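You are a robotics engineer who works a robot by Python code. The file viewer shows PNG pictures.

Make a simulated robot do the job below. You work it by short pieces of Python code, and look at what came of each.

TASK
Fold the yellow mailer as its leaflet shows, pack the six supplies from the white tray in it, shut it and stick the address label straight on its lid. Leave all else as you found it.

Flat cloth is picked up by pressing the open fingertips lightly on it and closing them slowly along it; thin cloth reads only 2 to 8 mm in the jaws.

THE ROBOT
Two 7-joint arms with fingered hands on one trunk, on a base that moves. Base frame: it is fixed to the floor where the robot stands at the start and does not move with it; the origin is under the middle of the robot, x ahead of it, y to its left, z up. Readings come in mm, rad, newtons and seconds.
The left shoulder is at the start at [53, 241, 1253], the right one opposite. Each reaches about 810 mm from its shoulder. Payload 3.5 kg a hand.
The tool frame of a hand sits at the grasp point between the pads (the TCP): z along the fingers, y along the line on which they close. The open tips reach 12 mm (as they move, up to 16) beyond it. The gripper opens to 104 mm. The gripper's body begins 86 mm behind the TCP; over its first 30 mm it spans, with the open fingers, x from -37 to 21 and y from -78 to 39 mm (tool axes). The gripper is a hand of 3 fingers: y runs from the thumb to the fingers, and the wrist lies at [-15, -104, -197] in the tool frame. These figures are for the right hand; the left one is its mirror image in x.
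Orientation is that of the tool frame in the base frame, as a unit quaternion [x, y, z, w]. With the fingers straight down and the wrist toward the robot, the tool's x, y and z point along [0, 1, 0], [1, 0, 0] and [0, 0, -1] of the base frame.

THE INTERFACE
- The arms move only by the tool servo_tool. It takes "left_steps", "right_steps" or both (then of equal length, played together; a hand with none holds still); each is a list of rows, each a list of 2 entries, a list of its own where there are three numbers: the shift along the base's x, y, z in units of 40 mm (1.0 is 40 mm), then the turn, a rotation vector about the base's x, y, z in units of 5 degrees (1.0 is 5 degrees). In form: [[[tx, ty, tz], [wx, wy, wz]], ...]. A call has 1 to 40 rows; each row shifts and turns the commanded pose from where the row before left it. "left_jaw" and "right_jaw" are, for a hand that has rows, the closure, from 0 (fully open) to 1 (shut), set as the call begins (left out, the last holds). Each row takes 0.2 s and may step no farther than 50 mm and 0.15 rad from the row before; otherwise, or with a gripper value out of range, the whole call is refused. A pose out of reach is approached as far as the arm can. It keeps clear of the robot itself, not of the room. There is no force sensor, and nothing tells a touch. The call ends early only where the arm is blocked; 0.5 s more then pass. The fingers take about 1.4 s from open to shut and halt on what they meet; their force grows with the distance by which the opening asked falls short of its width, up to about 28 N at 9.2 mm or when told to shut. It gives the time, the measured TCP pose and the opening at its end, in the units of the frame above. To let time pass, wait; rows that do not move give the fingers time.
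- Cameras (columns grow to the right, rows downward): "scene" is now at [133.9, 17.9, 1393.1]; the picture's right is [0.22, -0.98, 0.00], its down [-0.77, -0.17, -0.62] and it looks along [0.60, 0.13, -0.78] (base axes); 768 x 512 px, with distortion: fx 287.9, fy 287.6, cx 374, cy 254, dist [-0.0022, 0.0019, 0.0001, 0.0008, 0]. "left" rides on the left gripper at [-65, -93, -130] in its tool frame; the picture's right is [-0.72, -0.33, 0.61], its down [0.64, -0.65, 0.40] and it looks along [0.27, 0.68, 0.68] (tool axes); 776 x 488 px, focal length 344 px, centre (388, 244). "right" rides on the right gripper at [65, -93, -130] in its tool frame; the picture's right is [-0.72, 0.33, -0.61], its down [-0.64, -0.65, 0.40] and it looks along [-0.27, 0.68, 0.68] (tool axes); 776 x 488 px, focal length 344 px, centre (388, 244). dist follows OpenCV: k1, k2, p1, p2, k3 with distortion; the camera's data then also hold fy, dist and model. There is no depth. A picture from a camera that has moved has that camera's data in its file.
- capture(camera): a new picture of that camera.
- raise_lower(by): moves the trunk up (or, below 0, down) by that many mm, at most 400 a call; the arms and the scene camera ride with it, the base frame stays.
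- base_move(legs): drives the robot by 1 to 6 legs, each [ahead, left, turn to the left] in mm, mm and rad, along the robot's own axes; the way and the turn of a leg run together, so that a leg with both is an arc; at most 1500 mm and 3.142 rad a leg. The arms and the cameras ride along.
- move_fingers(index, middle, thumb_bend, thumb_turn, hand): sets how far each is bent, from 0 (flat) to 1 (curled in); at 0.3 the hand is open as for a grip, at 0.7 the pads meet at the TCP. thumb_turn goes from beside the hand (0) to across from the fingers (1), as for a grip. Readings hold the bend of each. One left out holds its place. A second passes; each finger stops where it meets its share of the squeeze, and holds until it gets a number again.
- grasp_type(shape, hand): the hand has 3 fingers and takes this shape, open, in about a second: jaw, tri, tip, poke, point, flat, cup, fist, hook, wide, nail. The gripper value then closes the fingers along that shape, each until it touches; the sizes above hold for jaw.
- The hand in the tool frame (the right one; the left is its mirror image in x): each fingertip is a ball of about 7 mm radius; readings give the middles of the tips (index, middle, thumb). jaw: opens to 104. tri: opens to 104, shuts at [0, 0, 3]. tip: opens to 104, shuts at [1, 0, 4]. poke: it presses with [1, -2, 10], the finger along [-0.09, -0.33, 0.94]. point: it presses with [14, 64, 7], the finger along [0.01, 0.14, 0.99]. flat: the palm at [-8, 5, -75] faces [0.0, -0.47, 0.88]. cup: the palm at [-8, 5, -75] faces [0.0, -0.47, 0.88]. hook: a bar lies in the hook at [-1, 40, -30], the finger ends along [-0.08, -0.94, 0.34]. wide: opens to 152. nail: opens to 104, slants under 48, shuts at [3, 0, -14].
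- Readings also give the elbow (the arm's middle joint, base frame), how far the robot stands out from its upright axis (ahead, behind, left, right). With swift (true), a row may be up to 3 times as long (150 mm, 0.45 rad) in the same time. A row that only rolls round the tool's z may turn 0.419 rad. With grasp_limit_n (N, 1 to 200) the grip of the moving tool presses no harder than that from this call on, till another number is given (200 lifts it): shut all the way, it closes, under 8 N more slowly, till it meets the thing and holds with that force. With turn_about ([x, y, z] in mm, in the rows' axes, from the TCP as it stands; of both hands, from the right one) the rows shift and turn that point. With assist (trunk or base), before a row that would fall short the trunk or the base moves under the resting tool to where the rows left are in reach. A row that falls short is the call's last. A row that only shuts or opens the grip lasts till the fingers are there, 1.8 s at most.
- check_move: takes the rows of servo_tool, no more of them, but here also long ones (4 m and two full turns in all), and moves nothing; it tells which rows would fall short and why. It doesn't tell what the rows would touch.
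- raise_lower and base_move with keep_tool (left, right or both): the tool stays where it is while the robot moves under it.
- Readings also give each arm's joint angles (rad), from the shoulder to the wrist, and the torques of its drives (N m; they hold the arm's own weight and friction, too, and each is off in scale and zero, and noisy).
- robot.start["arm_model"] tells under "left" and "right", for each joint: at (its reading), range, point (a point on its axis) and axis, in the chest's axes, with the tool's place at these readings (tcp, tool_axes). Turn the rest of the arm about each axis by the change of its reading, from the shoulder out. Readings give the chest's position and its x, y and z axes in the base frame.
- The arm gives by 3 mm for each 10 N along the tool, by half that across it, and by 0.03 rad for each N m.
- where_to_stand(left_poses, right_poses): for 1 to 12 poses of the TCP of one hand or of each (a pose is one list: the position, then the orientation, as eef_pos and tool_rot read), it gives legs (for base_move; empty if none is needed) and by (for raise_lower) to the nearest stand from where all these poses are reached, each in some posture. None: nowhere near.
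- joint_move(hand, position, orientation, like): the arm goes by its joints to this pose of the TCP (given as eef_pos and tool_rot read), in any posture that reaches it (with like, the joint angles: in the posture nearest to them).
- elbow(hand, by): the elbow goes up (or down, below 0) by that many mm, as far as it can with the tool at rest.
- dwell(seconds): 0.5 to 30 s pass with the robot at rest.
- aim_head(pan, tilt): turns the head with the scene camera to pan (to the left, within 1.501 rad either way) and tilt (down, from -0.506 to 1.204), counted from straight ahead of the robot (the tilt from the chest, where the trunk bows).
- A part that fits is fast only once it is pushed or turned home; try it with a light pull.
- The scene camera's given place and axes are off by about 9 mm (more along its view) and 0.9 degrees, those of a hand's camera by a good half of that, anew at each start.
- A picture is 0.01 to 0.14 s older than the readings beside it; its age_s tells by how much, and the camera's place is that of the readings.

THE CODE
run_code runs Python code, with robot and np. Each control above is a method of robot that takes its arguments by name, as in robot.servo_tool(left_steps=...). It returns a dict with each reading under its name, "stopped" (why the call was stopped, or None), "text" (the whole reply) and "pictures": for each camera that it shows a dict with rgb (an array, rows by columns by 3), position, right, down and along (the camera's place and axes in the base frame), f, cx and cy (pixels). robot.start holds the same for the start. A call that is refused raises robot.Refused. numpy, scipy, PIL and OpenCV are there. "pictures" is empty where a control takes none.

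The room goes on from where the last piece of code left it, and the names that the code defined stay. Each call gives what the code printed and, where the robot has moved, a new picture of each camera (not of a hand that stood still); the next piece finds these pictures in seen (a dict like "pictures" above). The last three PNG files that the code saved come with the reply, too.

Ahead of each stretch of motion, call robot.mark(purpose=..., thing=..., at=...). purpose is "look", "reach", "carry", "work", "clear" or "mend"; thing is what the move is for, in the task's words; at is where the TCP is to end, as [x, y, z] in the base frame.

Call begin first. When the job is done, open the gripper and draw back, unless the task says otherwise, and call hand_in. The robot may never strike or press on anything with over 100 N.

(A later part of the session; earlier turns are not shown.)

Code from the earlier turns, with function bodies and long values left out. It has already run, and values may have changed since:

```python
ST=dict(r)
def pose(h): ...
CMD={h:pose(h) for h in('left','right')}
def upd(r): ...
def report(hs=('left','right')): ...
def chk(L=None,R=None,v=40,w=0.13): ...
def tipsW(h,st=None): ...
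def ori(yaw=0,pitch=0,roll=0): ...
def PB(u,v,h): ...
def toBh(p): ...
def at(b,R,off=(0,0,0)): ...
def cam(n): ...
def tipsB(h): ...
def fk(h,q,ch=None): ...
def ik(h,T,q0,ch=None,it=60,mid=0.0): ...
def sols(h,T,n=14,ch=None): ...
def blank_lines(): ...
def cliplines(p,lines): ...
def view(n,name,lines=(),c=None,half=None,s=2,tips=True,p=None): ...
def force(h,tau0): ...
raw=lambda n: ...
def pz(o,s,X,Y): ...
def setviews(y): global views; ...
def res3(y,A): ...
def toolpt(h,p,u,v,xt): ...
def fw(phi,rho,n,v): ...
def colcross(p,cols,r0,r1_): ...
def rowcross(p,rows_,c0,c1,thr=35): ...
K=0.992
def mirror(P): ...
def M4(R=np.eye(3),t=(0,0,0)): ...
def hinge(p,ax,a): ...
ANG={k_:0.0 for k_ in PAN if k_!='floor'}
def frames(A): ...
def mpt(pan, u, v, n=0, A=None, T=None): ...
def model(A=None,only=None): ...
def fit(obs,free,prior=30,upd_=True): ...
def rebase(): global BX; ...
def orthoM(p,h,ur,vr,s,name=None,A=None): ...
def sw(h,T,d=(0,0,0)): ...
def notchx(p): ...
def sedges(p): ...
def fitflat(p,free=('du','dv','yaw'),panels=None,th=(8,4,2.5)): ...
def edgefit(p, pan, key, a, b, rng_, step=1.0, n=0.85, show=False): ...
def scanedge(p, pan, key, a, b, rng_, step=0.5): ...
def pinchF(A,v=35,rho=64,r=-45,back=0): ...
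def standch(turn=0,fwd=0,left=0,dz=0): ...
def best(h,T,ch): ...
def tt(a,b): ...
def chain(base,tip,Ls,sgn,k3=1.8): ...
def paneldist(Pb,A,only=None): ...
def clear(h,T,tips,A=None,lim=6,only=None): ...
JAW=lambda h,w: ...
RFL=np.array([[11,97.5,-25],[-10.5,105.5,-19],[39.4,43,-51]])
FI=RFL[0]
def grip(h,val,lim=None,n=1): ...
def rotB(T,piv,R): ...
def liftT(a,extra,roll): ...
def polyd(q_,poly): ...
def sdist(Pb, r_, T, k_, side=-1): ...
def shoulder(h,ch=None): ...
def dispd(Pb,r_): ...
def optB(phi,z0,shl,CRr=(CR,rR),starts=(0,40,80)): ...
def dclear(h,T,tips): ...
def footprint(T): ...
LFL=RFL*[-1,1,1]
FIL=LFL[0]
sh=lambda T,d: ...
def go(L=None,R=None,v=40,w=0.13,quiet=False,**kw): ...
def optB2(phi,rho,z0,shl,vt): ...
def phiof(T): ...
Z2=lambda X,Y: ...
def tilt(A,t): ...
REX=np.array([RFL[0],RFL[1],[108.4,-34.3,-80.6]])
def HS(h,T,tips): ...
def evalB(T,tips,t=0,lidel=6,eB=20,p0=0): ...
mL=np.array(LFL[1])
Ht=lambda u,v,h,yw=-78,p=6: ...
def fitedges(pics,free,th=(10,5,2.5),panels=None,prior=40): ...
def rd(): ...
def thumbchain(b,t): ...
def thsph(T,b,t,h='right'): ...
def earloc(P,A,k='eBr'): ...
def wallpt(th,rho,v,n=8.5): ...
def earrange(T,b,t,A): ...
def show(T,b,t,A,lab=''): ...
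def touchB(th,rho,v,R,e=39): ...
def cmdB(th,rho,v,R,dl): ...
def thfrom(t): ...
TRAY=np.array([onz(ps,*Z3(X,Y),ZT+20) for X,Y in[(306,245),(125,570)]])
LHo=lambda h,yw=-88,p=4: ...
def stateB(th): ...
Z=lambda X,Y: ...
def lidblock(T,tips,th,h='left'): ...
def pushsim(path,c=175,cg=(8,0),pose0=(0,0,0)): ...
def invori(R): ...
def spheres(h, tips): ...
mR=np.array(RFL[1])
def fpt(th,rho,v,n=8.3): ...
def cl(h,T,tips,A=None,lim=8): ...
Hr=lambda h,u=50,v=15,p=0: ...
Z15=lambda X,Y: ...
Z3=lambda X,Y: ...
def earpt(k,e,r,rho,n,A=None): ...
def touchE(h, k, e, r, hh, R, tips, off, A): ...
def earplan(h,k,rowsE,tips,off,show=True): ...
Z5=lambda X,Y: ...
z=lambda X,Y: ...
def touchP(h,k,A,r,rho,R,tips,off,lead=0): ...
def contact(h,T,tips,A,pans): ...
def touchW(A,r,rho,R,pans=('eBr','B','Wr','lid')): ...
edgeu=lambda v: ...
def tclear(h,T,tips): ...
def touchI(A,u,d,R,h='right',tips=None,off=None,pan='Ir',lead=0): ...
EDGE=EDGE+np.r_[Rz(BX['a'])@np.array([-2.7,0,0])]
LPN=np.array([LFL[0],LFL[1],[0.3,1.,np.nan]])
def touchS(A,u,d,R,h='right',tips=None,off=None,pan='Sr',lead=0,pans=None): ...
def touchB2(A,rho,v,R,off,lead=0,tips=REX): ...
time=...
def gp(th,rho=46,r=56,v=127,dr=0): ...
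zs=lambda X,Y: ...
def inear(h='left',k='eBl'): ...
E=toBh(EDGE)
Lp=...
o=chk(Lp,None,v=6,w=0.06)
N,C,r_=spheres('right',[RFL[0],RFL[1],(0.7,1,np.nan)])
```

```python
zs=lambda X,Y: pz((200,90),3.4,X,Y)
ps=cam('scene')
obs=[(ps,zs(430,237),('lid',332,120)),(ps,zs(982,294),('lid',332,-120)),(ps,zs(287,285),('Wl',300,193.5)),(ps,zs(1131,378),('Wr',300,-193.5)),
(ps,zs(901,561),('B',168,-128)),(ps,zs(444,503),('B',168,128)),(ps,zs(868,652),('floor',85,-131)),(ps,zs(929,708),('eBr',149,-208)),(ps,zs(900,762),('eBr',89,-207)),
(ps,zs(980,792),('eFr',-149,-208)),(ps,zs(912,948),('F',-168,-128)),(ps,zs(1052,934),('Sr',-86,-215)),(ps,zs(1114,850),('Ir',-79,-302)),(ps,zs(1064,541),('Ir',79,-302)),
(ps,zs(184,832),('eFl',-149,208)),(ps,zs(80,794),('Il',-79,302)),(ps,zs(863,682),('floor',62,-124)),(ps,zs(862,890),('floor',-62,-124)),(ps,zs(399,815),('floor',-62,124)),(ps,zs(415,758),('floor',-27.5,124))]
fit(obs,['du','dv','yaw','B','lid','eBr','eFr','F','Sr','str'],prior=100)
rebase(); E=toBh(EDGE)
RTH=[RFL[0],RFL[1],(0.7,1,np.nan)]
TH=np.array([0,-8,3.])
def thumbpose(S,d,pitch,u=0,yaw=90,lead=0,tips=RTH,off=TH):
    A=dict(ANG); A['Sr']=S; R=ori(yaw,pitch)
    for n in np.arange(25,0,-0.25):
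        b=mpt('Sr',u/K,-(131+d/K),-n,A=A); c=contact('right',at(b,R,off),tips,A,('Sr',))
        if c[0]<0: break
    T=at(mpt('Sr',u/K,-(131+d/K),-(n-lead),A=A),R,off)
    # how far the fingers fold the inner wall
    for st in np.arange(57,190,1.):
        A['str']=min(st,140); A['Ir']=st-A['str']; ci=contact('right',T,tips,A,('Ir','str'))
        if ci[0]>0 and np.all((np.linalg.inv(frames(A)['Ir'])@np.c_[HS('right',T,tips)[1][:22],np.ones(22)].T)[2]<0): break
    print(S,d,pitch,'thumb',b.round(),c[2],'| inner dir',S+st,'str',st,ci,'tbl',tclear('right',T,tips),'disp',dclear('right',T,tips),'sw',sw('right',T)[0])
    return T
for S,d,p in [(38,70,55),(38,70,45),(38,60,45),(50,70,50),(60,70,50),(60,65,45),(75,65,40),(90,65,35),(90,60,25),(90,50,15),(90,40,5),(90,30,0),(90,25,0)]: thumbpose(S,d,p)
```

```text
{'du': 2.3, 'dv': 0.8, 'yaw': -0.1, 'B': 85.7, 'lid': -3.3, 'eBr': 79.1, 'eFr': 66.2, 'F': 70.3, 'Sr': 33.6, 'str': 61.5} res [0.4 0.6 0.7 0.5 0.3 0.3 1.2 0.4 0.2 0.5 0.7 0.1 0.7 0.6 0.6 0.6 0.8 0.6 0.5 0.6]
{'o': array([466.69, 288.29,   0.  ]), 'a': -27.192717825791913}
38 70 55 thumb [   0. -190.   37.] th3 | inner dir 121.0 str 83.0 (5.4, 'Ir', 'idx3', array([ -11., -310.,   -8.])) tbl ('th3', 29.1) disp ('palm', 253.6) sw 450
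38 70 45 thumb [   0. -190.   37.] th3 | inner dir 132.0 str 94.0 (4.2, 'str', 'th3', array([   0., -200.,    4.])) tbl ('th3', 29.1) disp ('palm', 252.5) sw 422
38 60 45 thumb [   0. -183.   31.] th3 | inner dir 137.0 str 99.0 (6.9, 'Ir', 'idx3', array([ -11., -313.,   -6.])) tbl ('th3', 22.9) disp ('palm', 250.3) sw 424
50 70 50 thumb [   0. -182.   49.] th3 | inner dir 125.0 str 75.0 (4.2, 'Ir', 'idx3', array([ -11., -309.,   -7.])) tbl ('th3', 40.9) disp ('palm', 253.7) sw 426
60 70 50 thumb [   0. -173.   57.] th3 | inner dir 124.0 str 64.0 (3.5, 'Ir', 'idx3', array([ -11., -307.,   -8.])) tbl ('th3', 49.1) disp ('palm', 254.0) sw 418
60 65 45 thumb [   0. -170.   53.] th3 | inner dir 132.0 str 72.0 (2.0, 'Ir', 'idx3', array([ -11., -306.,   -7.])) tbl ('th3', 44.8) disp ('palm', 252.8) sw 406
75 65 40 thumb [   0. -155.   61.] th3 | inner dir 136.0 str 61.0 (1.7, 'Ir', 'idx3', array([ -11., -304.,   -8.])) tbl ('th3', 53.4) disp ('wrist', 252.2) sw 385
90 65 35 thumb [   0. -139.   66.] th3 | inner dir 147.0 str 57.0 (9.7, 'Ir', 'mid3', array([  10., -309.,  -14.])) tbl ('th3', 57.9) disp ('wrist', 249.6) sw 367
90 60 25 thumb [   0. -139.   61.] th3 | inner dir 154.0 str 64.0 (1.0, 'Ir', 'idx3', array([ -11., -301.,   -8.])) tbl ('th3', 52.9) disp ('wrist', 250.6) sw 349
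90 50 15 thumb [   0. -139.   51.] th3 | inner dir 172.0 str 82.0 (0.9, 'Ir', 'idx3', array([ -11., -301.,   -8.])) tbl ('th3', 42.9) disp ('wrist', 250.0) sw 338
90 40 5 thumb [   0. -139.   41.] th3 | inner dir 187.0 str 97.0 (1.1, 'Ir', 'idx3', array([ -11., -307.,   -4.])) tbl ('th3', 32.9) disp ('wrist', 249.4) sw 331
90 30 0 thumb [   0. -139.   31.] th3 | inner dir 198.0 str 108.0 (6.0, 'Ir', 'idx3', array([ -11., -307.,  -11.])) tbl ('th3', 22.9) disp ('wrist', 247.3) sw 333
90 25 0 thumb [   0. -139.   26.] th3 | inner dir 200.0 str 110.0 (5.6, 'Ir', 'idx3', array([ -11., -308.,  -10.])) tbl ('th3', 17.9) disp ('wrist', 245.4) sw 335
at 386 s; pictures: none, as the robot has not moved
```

```python
robot.mark(purpose='reach',thing='right side wall of the mailer',at=PB(0,-190,35).tolist())
o=upd(robot.move_fingers(index=0.16,middle=0.19,thumb_bend=0.7,thumb_turn=1,hand='right'))
print(ST['right_bend'])
if ST['right_bend'][3]<0.95:
    o=upd(robot.move_fingers(thumb_bend=0.7,thumb_turn=1,hand='right')); print(ST['right_bend'])
print([k for k in ST if 'right' in k])
p,R=pose('right'); tt=(tipsW('right')-p)@R; print(tt.round(1))
```

```text
[0.17, 0.06, 0.75, 0.31]
[0.17, 0.06, 0.76, 0.26]
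['right_eef_pos', 'right_tool_rot', 'right_width', 'right_shape', 'right_bend', 'right_fingertips', 'right_joint angles', 'right_joint torques', 'right_elbow', "right joints allow a turn about the tool's z of", 'right hand out of reach, approached as far as the arm can', 'stopped in row 6 (right hand)']
[[  7.8  78.2  -7. ]
 [-10.8  96.6  -7.8]
 [ 71.8  -9.  -20.7]]
at 389 s; pictures: scene, right
```

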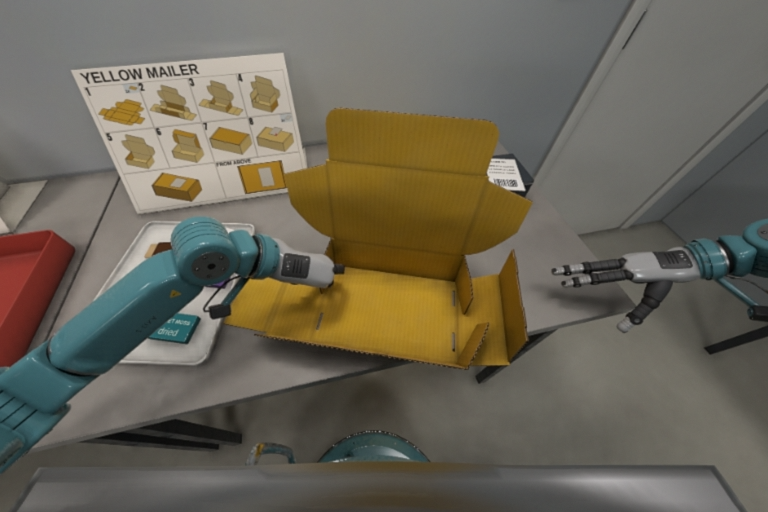

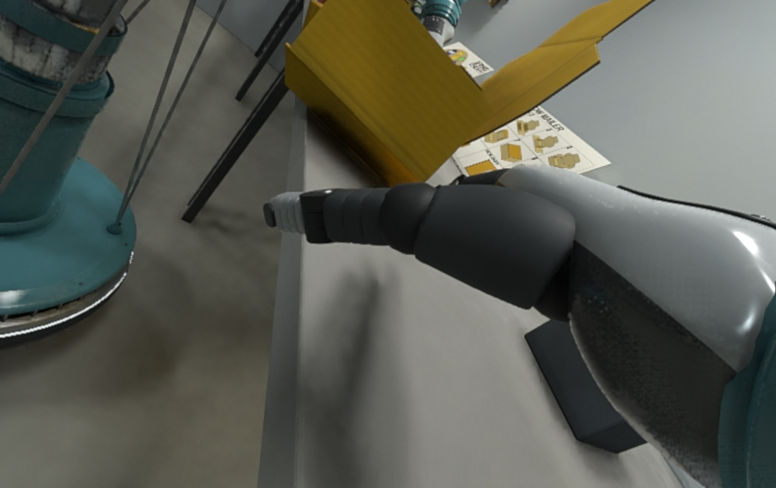

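```python
print(o['text'][:400])
o=upd(robot.move_fingers(index=0.16,middle=0.19,thumb_bend=0.6,thumb_turn=1,hand='right'))
print(ST['right_bend'],o['text'][:300])
p,R=pose('right'); tt=(tipsW('right')-p)@R; print(tt.round(1))
```

```text
time_s: 388.6
left_eef_pos: [552.6, 388.2, 872.4]
left_tool_rot: [0.931, -0.225, 0.277, 0.07]
left_width: 0.3
left_shape: jaw
left_bend: [0.7, 0.71, 0.69, 1.0]
left_fingertips: [[-5.6, 1.8, 4.1], [9.9, 4.0, 2.9], [0.4, -7.8, 2.6]]
left_joint angles: [0.515, 0.665, -0.686, 2.117, -2.169, 1.066, 2.098]
left_joint torques: [7.54, 4.02, 3.03, 0.04, -0.33, 0.19, 0.34]
left_elbow: [402.4, 770.7, 977.8]

[0.17, 0.06, 0.34, 0.3] time_s: 389.9
left_eef_pos: [552.6, 388.3, 872.3]
left_tool_rot: [0.932, -0.224, 0.277, 0.07]
left_width: 0.3
left_shape: jaw
left_bend: [0.7, 0.71, 0.69, 1.0]
left_fingertips: [[-5.1, 2.4, 4.1], [9.9, 4.0, 2.9], [0.4, -7.8, 2.6]]
left_joint angles: [0.515, 0.665, -0.686, 2.117, -2.169, 1.066, 2.098
[[  7.8  78.2  -7. ]
 [-11.8  94.8  -7.4]
 [ 71.9 -24.  -19.4]]
at 390 s; pictures: scene, right
```

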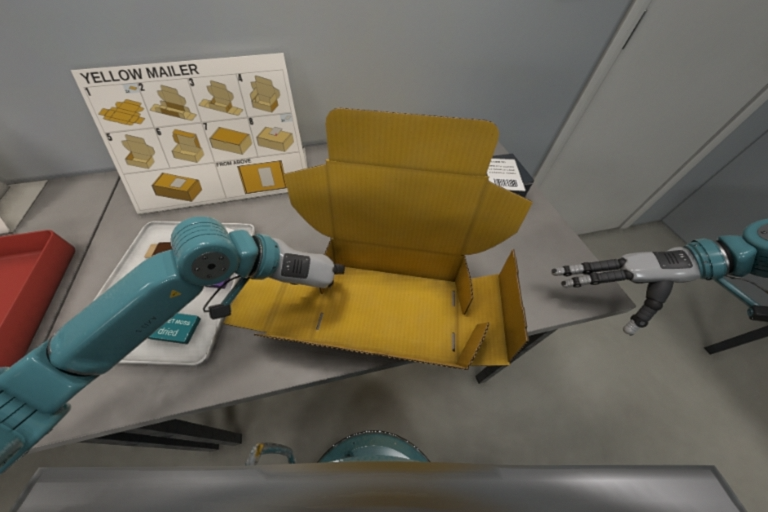

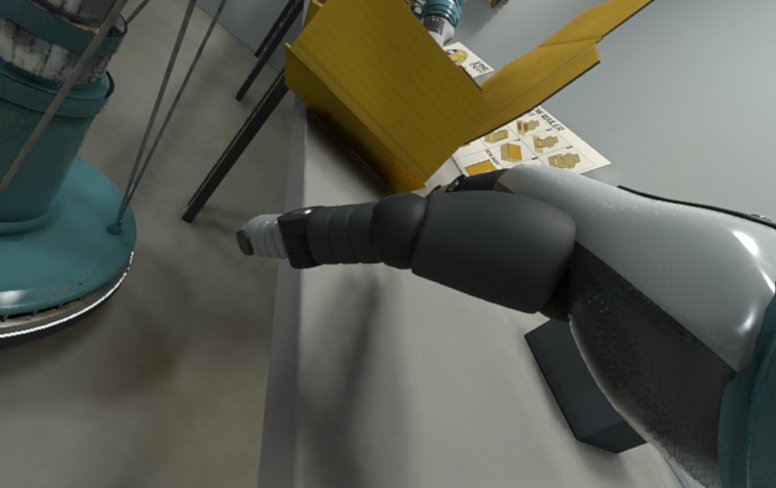

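```python
T0=at((0,-275,30),ori(90,50),TH)
print(tclear('right',T0,RTH),sw('right',T0),contact('right',T0,RTH,ANG,('Sr','Ir','str')))
o=chk(R=[T0],v=20,w=0.08)
if 'every row' in o['text']:
    o=go(R=[T0],v=20,w=0.08,right_jaw=0.96)
    print(ST['right_bend'],ST['right_fingertips'])
```

```text
('th3', 22.0) (476, array([  15., -490.,   85.])) (18.6, 'Ir', 'mid3', array([  11., -295.,  -26.]))
every row is in reach
right fingertips at the last pose, as now bent (base frame): [[354.0, 90.0, 923.0], [376.0, 91.0, 936.0], [263.0, 52.0, 853.0]]
right [339.4  44.5 859.2] err [-2.9 -1.7 -0.6] rot err [-0.2  0.2 -0.2] w 0.1 q [-0.037, 0.838, 0.012, 1.429, 2.388, -1.508, -1.82]
[0.01, 0.0, 0.7, 0.0] [[11.0, 93.3, -20.9], [-11.4, 106.3, -19.0], [39.8, 57.2, -46.9]]
at 392 s; pictures: scene, right
```

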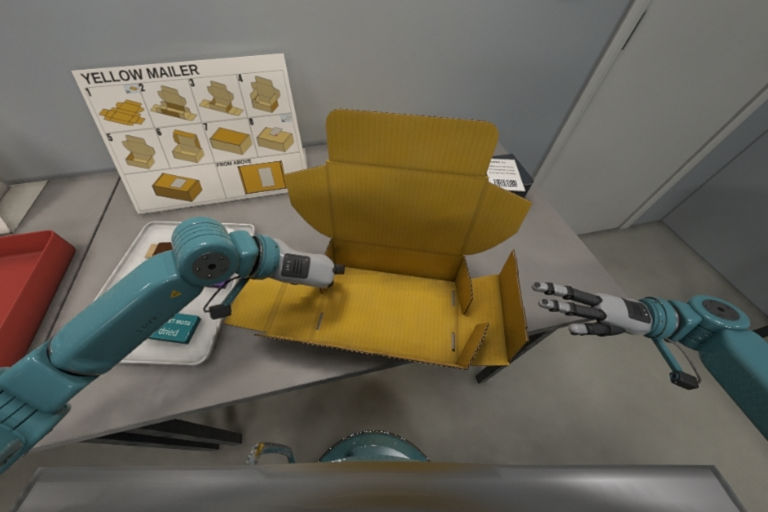

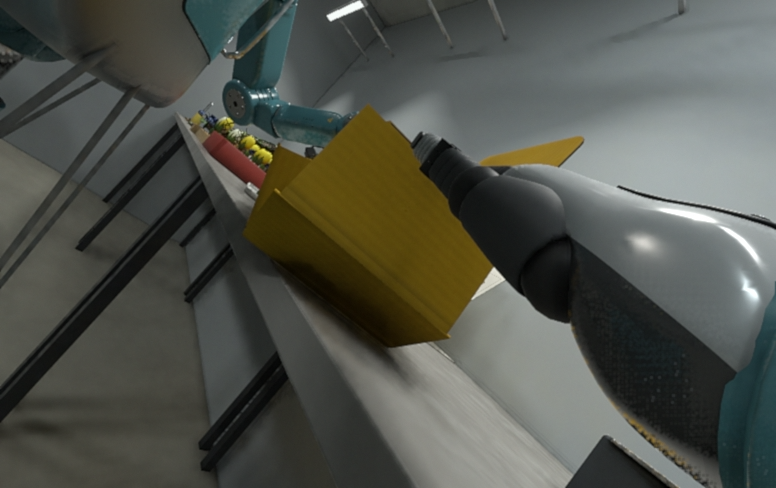

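```python
W=77; RJ=JAW('right',W); tipF=np.array([0,W/2+7,4]); tipT=np.array([0,-W/2-8,3])
T1=at((2,-228,119),ori(90,60),tipF)
print(toBh(T1[0]),tclear('right',T1,JAW('right',104)),sw('right',T1),contact('right',T1,JAW('right',104),ANG,('Sr','Ir','str')),contact('right',T1,RFL,ANG,('Sr','Ir','str')))
o=chk(R=[T1],v=25,w=0.08)
if 'every row' in o['text']:
    o=go(R=[T1],v=25,w=0.08)
    o=upd(robot.grasp_type(shape='jaw',hand='right'))
    print(ST['right_bend'],ST['right_fingertips'],ST['right_width'])
```

```text
[   2.   -254.21   81.6 ] ('th3', 20.1) (468, array([  17., -477.,   90.])) (20.9, 'Ir', 'idx3', array([  -4., -295.,  -28.])) (47.9, 'Ir', 'mid3', array([  13., -347.,  -29.]))
every row is in reach
right fingertips at the last pose, as now bent (base frame): [[354.0, 92.0, 994.0], [377.0, 89.0, 1004.0], [309.0, 69.0, 976.0]]
right [349.3  60.4 902. ] err [-3.  -0.9 -1.3] rot err [-0.5  0.2 -0.2] w 0.1 q [-0.038, 0.799, 0.044, 1.484, 2.512, -1.524, -1.777]
[0.3, 0.28, 0.34, 0.9] [[6.8, 59.9, 1.8], [-10.9, 60.7, 3.9], [10.8, -52.1, 4.1]] 96.9
at 394 s; pictures: scene, right
```

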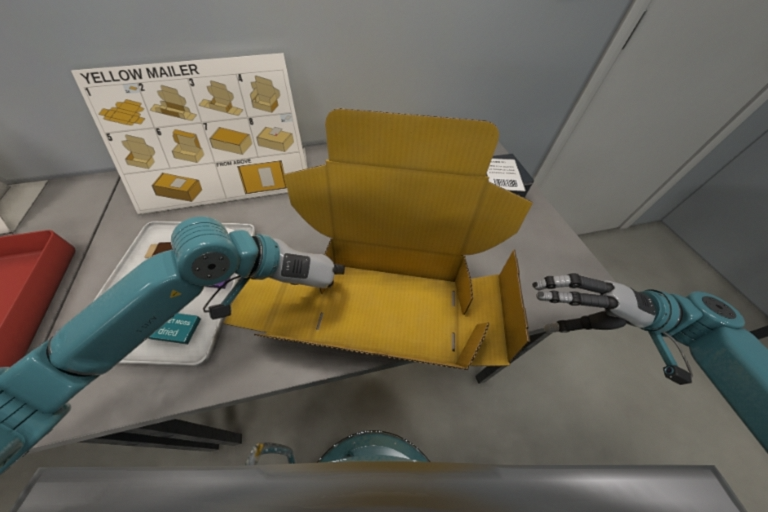

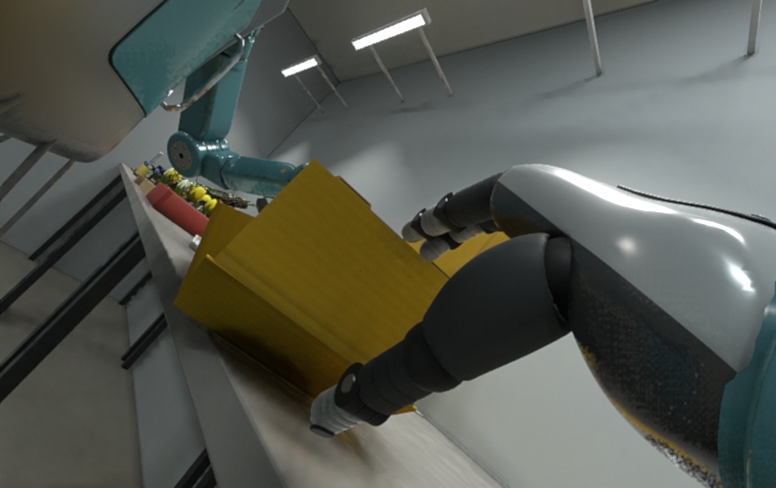

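```python
def fingerpose(S,st,l,pitch,tips,off,u=2,h='right',x='r',yaw=None):
    s_=-1 if x=='r' else 1; A=dict(ANG); A['S'+x]=S; A['st'+x]=min(st,140); A['I'+x]=st-A['st'+x]; R=ori(yaw if yaw is not None else -90*s_,pitch)
    b=mpt('I'+x,u/K,s_*(222+l/K),-8,A=A); T=at(b,R,off)
    print(S,st,'tip',b.round(),'S:',contact(h,T,tips,A,('S'+x,))[::2],'I:',contact(h,T,tips,A,('I'+x,))[::2],tclear(h,T,tips),sw(h,T)[0]); return T
def thumbpose(S,d,pitch,tips,off,u=2,lead=0,h='right',x='r',yaw=None):
    s_=-1 if x=='r' else 1; A=dict(ANG); A['S'+x]=S; R=ori(yaw if yaw is not None else -90*s_,pitch)
    b=mpt('S'+x,u/K,s_*(131+d/K),-(8.7-lead),A=A); T=at(b,R,off); f=toBh(T[0]+T[1]@tips[0]); top=mpt('S'+x,0,s_*215,A=A); dv=(f-top)[1:]*[-s_,1]; r=np.linalg.norm(dv)
    print(S,d,pitch,'thumb',b.round(),'tip',f.round(),'inner dir',round(180-np.degrees(np.arctan2(dv[1],dv[0])-np.arcsin(8/r))),'l',round(r-7),'S:',contact(h,T,tips,A,('S'+x,))[::2],sw(h,T)[0]); return T
P=[fingerpose(34,61,62,60,RJ,tipF),fingerpose(48,68,62,60,RJ,tipF),fingerpose(60,73,62,60,RJ,tipF),
   thumbpose(70,60,57,RJ,tipT),thumbpose(80,58,51,RJ,tipT),thumbpose(89,56,45,RJ,tipT)]
for d,p in((54,35),(52,25),(50,15),(48,5)): thumbpose(90,d,p,RJ,tipT)
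o=chk(R=P,v=12,w=0.06)
if 'every row' in o['text']:
    robot.mark(purpose='work',thing='right side wall of the mailer',at=P[-1][0].tolist())
    o=go(R=P,v=[12,12,12,10,8,6],w=0.06,right_jaw=0.26)
    print(ST['right_bend'],ST['right_fingertips'],ST['right_width']); report(['left'])
    time.sleep(0.7)
    ANG.update(Sr=89,str=62,eFr=90,eBr=90)
    ps=view('scene','s.png',model(),c=(400,240),half=(200,150),s=3.4)
    pl=view('left','l.png',model(),s=1.5); pr=view('right','r.png',model(),s=1.5)
```

```text
34 61 tip [   2. -201.  117.] S: (40.9, 'th3') I: (-0.2, 'idx3') ('th3', 29.7) 457
48 68 tip [   2. -163.  128.] S: (18.6, 'th3') I: (-0.2, 'idx3') ('th3', 41.1) 435
60 73 tip [   2. -130.  129.] S: (7.7, 'th3') I: (-0.2, 'idx3') ('th3', 41.7) 425
70 60 57 thumb [   2. -159.   54.] tip [  -4. -108.  131.] inner dir 141 l 65 S: (-0.1, 'th3') 410
80 58 51 thumb [   2. -149.   56.] tip [ -4. -90. 127.] inner dir 147 l 63 S: (-0.2, 'th3') 392
89 56 45 thumb [   2. -140.   57.] tip [ -4. -74. 121.] inner dir 154 l 61 S: (-0.2, 'th3') 376
90 54 35 thumb [   2. -139.   55.] tip [ -4. -63. 107.] inner dir 168 l 64 S: (-0.2, 'th3') 358
90 52 25 thumb [   2. -139.   53.] tip [ -4. -55.  91.] inner dir 181 l 68 S: (-0.2, 'th3') 344
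90 50 15 thumb [   2. -139.   51.] tip [ -4. -50.  74.] inner dir 193 l 74 S: (-0.2, 'th3') 335
90 48 5 thumb [   2. -139.   49.] tip [ -4. -47.  56.] inner dir 204 l 81 S: (-0.2, 'th3') 332
every row is in reach
right fingertips at the last pose, as now bent (base frame): [[430.0, 232.0, 953.0], [447.0, 225.0, 952.0], [394.0, 156.0, 870.0]]
right [414.4 189.2 913. ] err [-4.3 -1.3 -0.4] rot err [-0.7 -0.1 -0.2] w 75.8 q [0.105, 0.798, -0.246, 1.946, 2.105, -0.991, -1.393]
[0.4, 0.4, 0.42, 0.99] [[6.5, 45.1, 3.3], [-11.4, 45.9, 4.1], [0.1, -46.6, 3.5]] 75.8
left [551.9 388.6 872.4] err [-0.3  0.7  3.7] rot err [-0.2  0.1 -0.1] w 0.3 q [0.513, 0.663, -0.688, 2.112, -2.171, 1.063, 2.094]
at 398 s; pictures: scene, right, s.png, l.png, r.png
```

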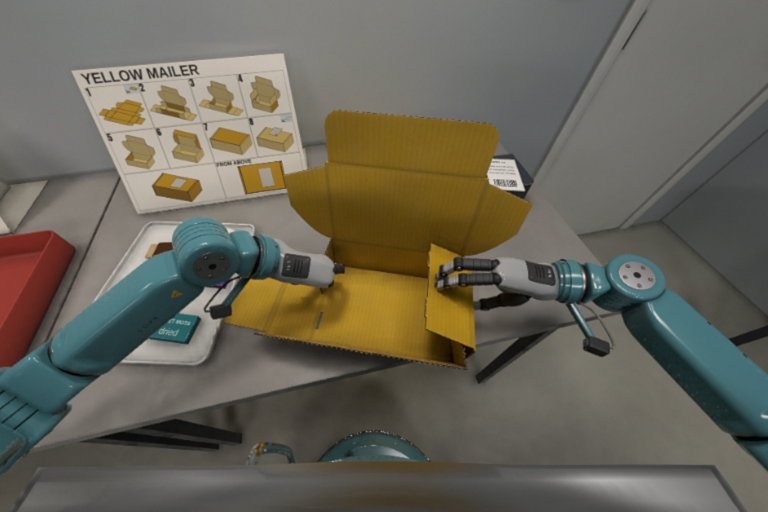

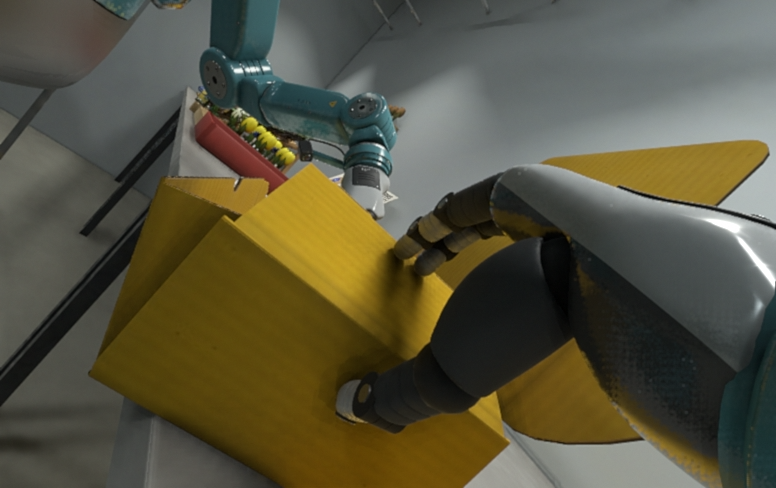

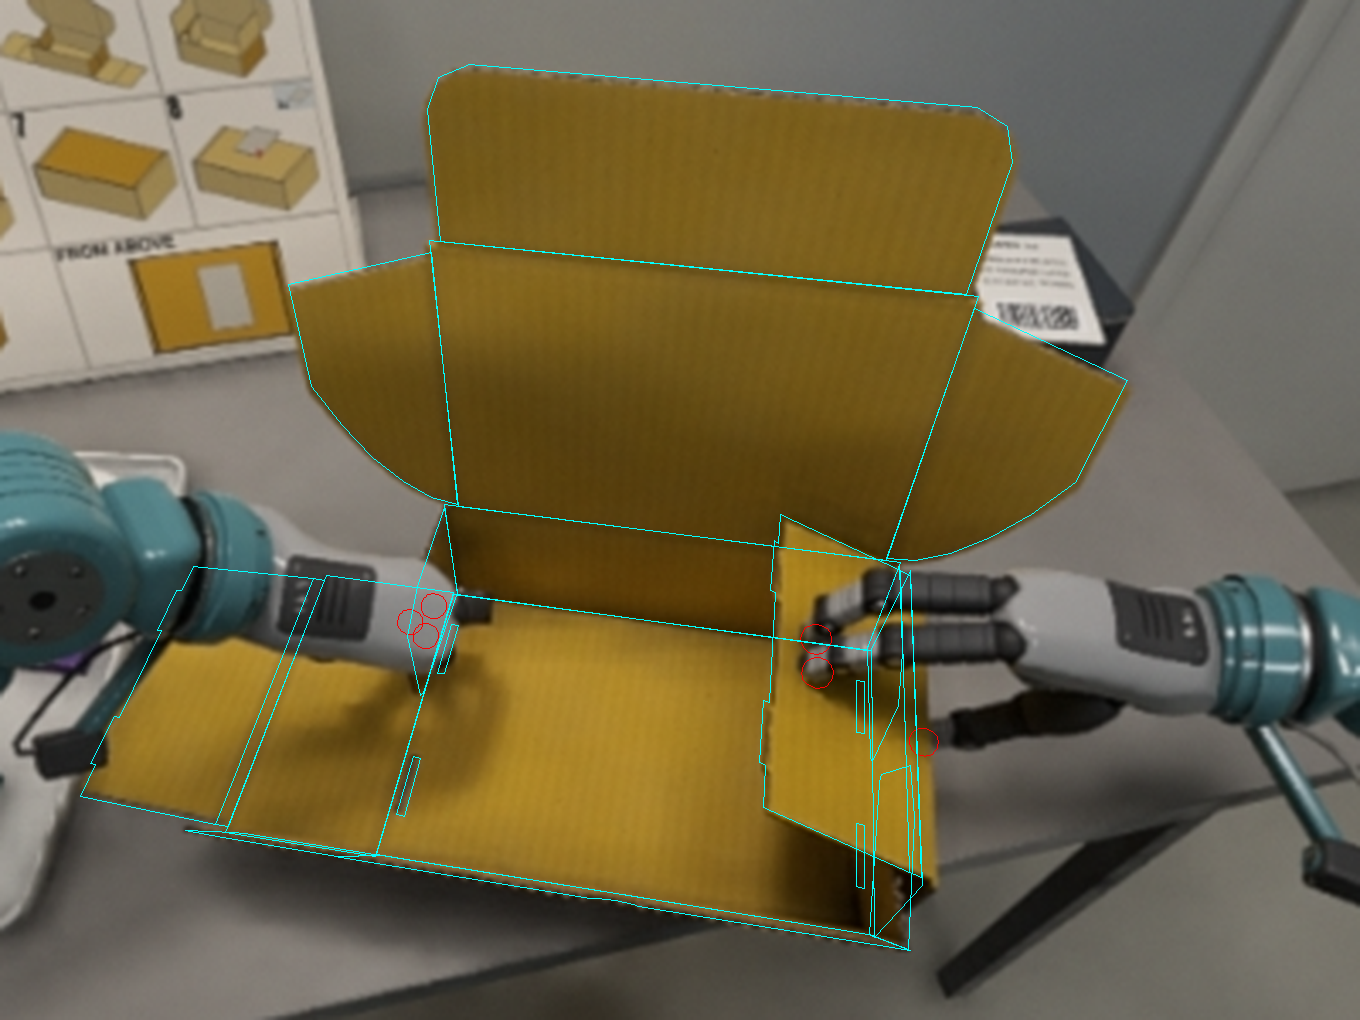

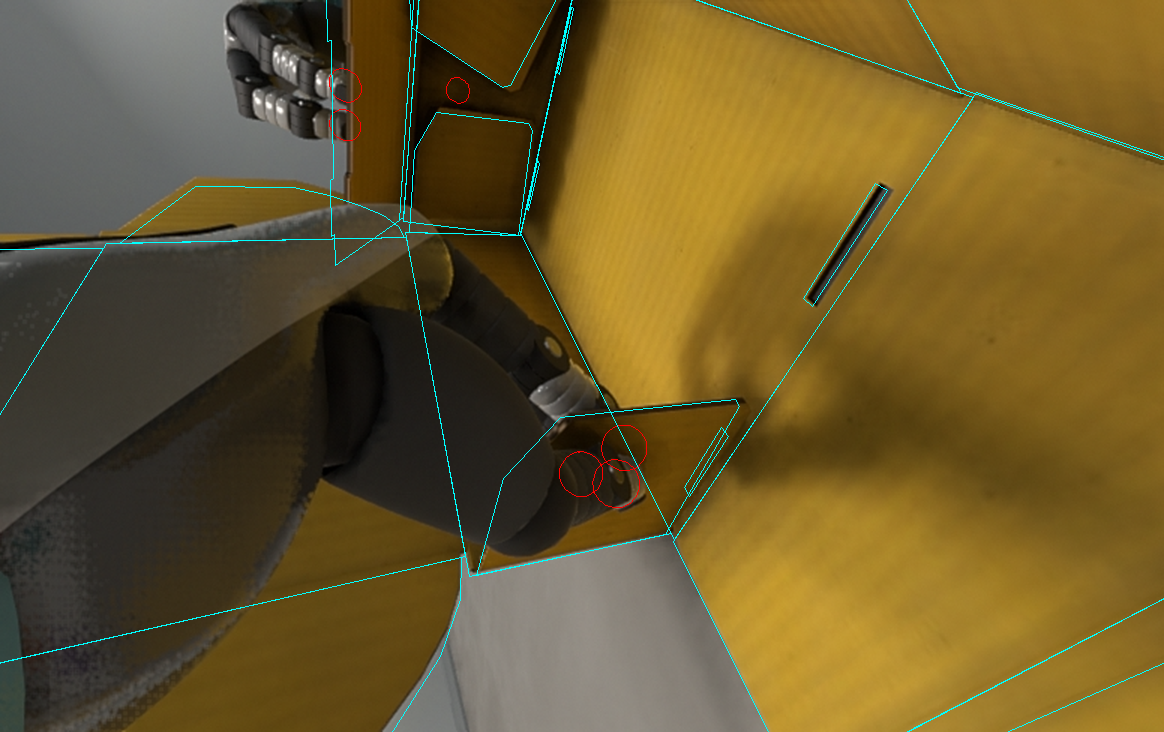

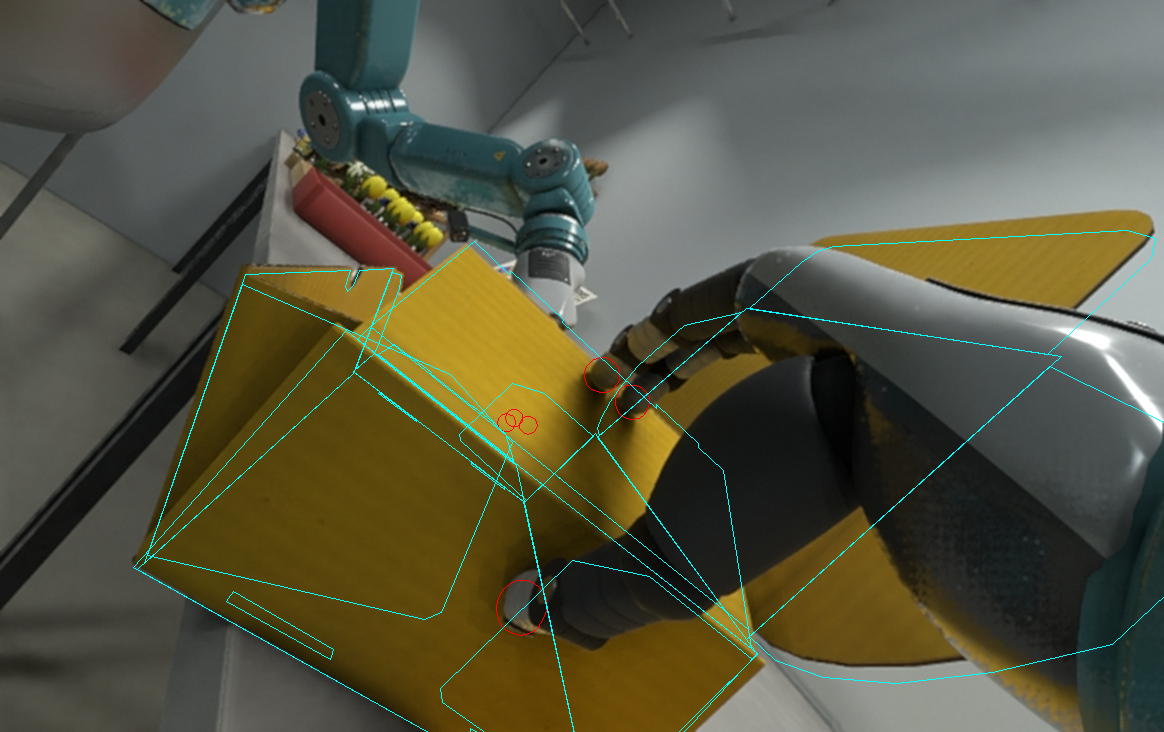

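```python
print(tipsB('right'))
OFFR=np.array([3.5,1.2,0.3])
sh=lambda T,d=OFFR:(T[0]+d,T[1])
P=[sh(thumbpose(90,54,37,RJ,tipT)),sh(thumbpose(90,53,30,RJ,tipT,lead=0.5))]
o=chk(R=P,v=6,w=0.035)
if 'every row' in o['text']:
    o=go(R=P,v=6,w=0.035)
    print(ST['right_bend'],ST['right_fingertips'],ST['right_width']); report(['left']); print(tipsB('right'))
    time.sleep(0.7)
    ANG.update(Sr=90,str=85)
    ps=view('scene','s.png',model(),c=(440,300),half=(80,80),s=7)
    pl=view('left','l.png',[],c=(300,80),half=(130,80),s=5); pr=view('right','r.png',model(),s=1.5)
```

```text
[[  -7.8  -77.5  120.5]
 [  10.1  -76.5  120.6]
 [  -1.2 -142.8   56.2]]
90 54 37 thumb [   2. -139.   55.] tip [ -4. -65. 109.] inner dir 165 l 63 S: (-0.2, 'th3') 363
90 53 30 thumb [   2. -138.   54.] tip [ -4. -58.  99.] inner dir 175 l 66 S: (-0.7, 'th3') 352
every row is in reach
right fingertips at the last pose, as now bent (base frame): [[438.0, 240.0, 921.0], [453.0, 232.0, 921.0], [407.0, 165.0, 876.0]]
right [423.4 199.5 906.1] err [-3.2 -0.7  4.4] rot err [ 0.4 -0.7  0.1] w 77.9 q [0.288, 0.89, -0.438, 2.058, 1.817, -0.904, -1.056]
[0.4, 0.41, 0.4, 0.99] [[6.5, 45.1, 3.3], [-10.6, 45.0, 2.5], [0.0, -45.5, 3.3]] 77.9
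left [551.8 388.5 872.4] err [-0.4  0.6  3.7] rot err [-0.2 -0.1  0.1] w 0.3 q [0.515, 0.663, -0.688, 2.11, -2.171, 1.063, 2.094]
[[  -4.7  -58.3  104.5]
 [  12.4  -58.8  105.3]
 [   2.3 -136.2   58.4]]
at 400 s; pictures: scene, right, s.png, l.png, r.png
```

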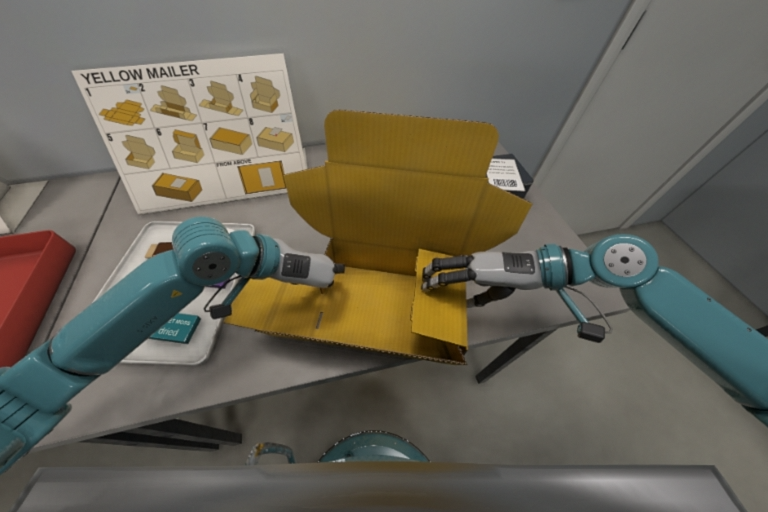

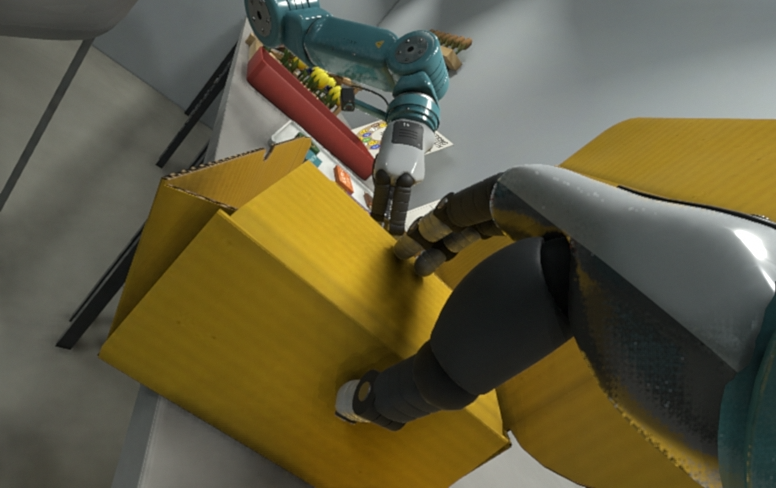

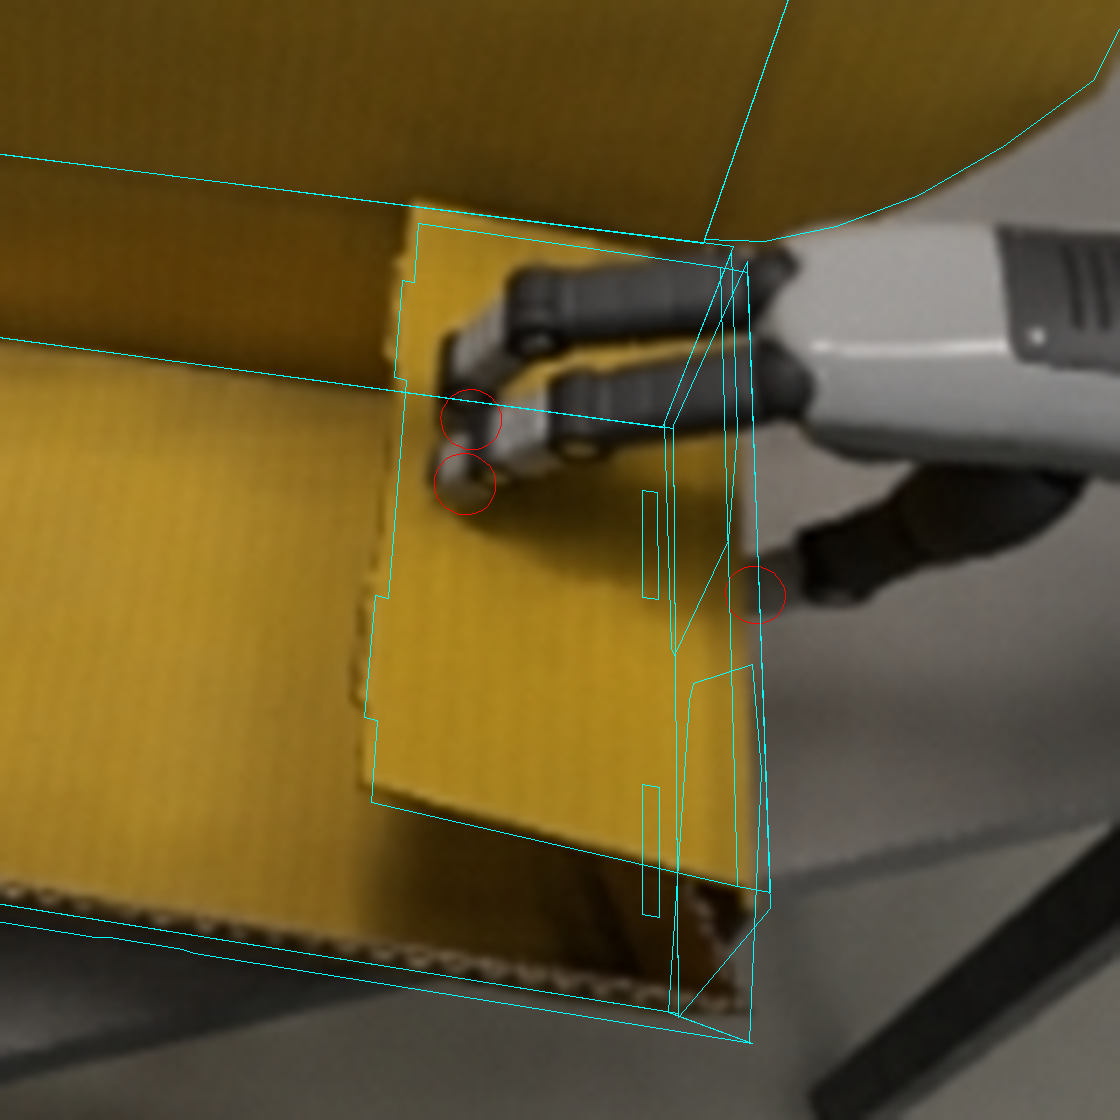

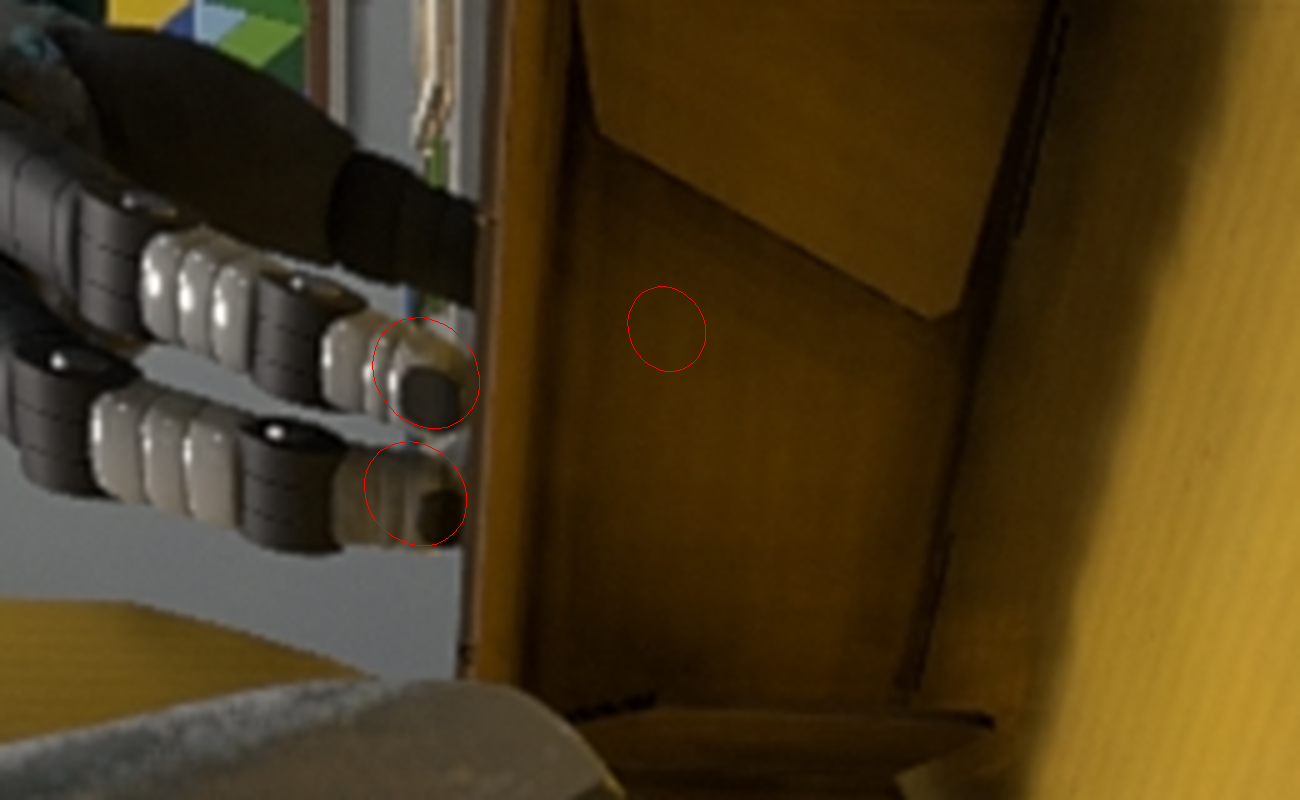

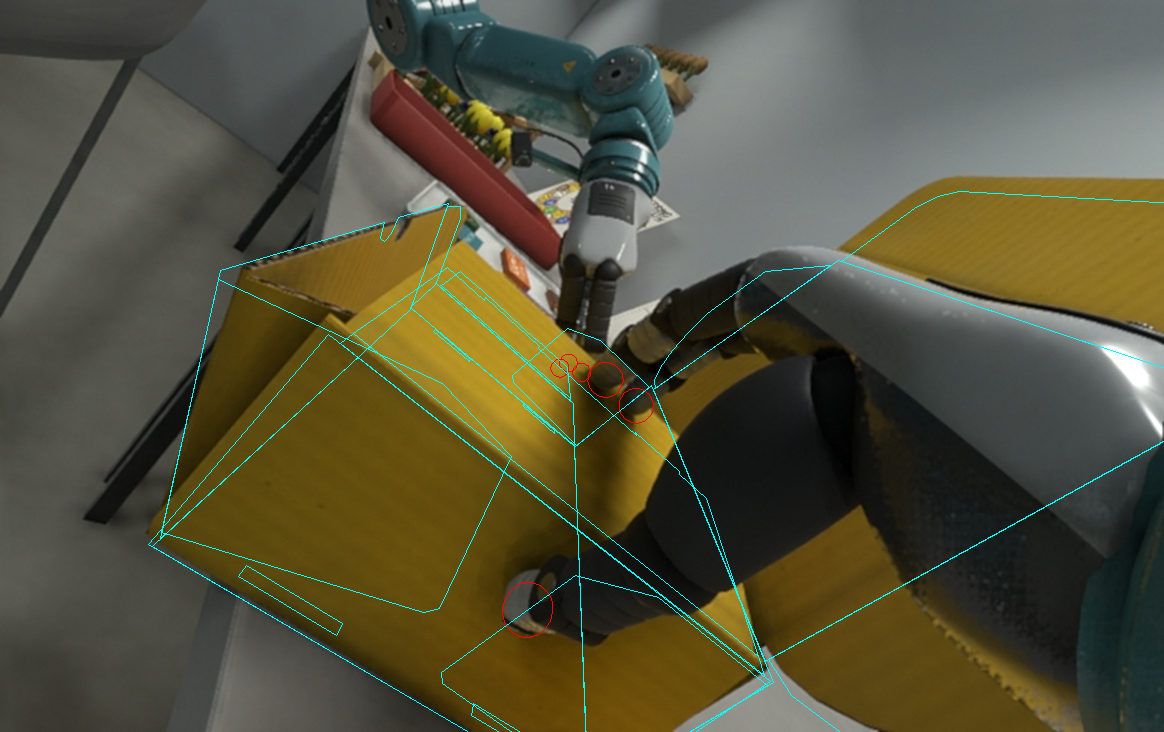

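```python
pl=view('left','l.png',model(only=['eBr','eFr','Sr','B','floor']),c=(320,110),half=(130,110),s=5)
view('left','l2.png',[],c=(320,110),half=(130,110),s=5,p=pl,tips=False)
pr=view('right','r.png',[],c=(240,260),half=(160,130),s=4)
print(ST['right_joint torques'])
```

```text
[4.28, 5.51, 0.98, 1.12, -1.07, 0.08, 0.05]
at 400 s; pictures: l.png, l2.png, r.png
```

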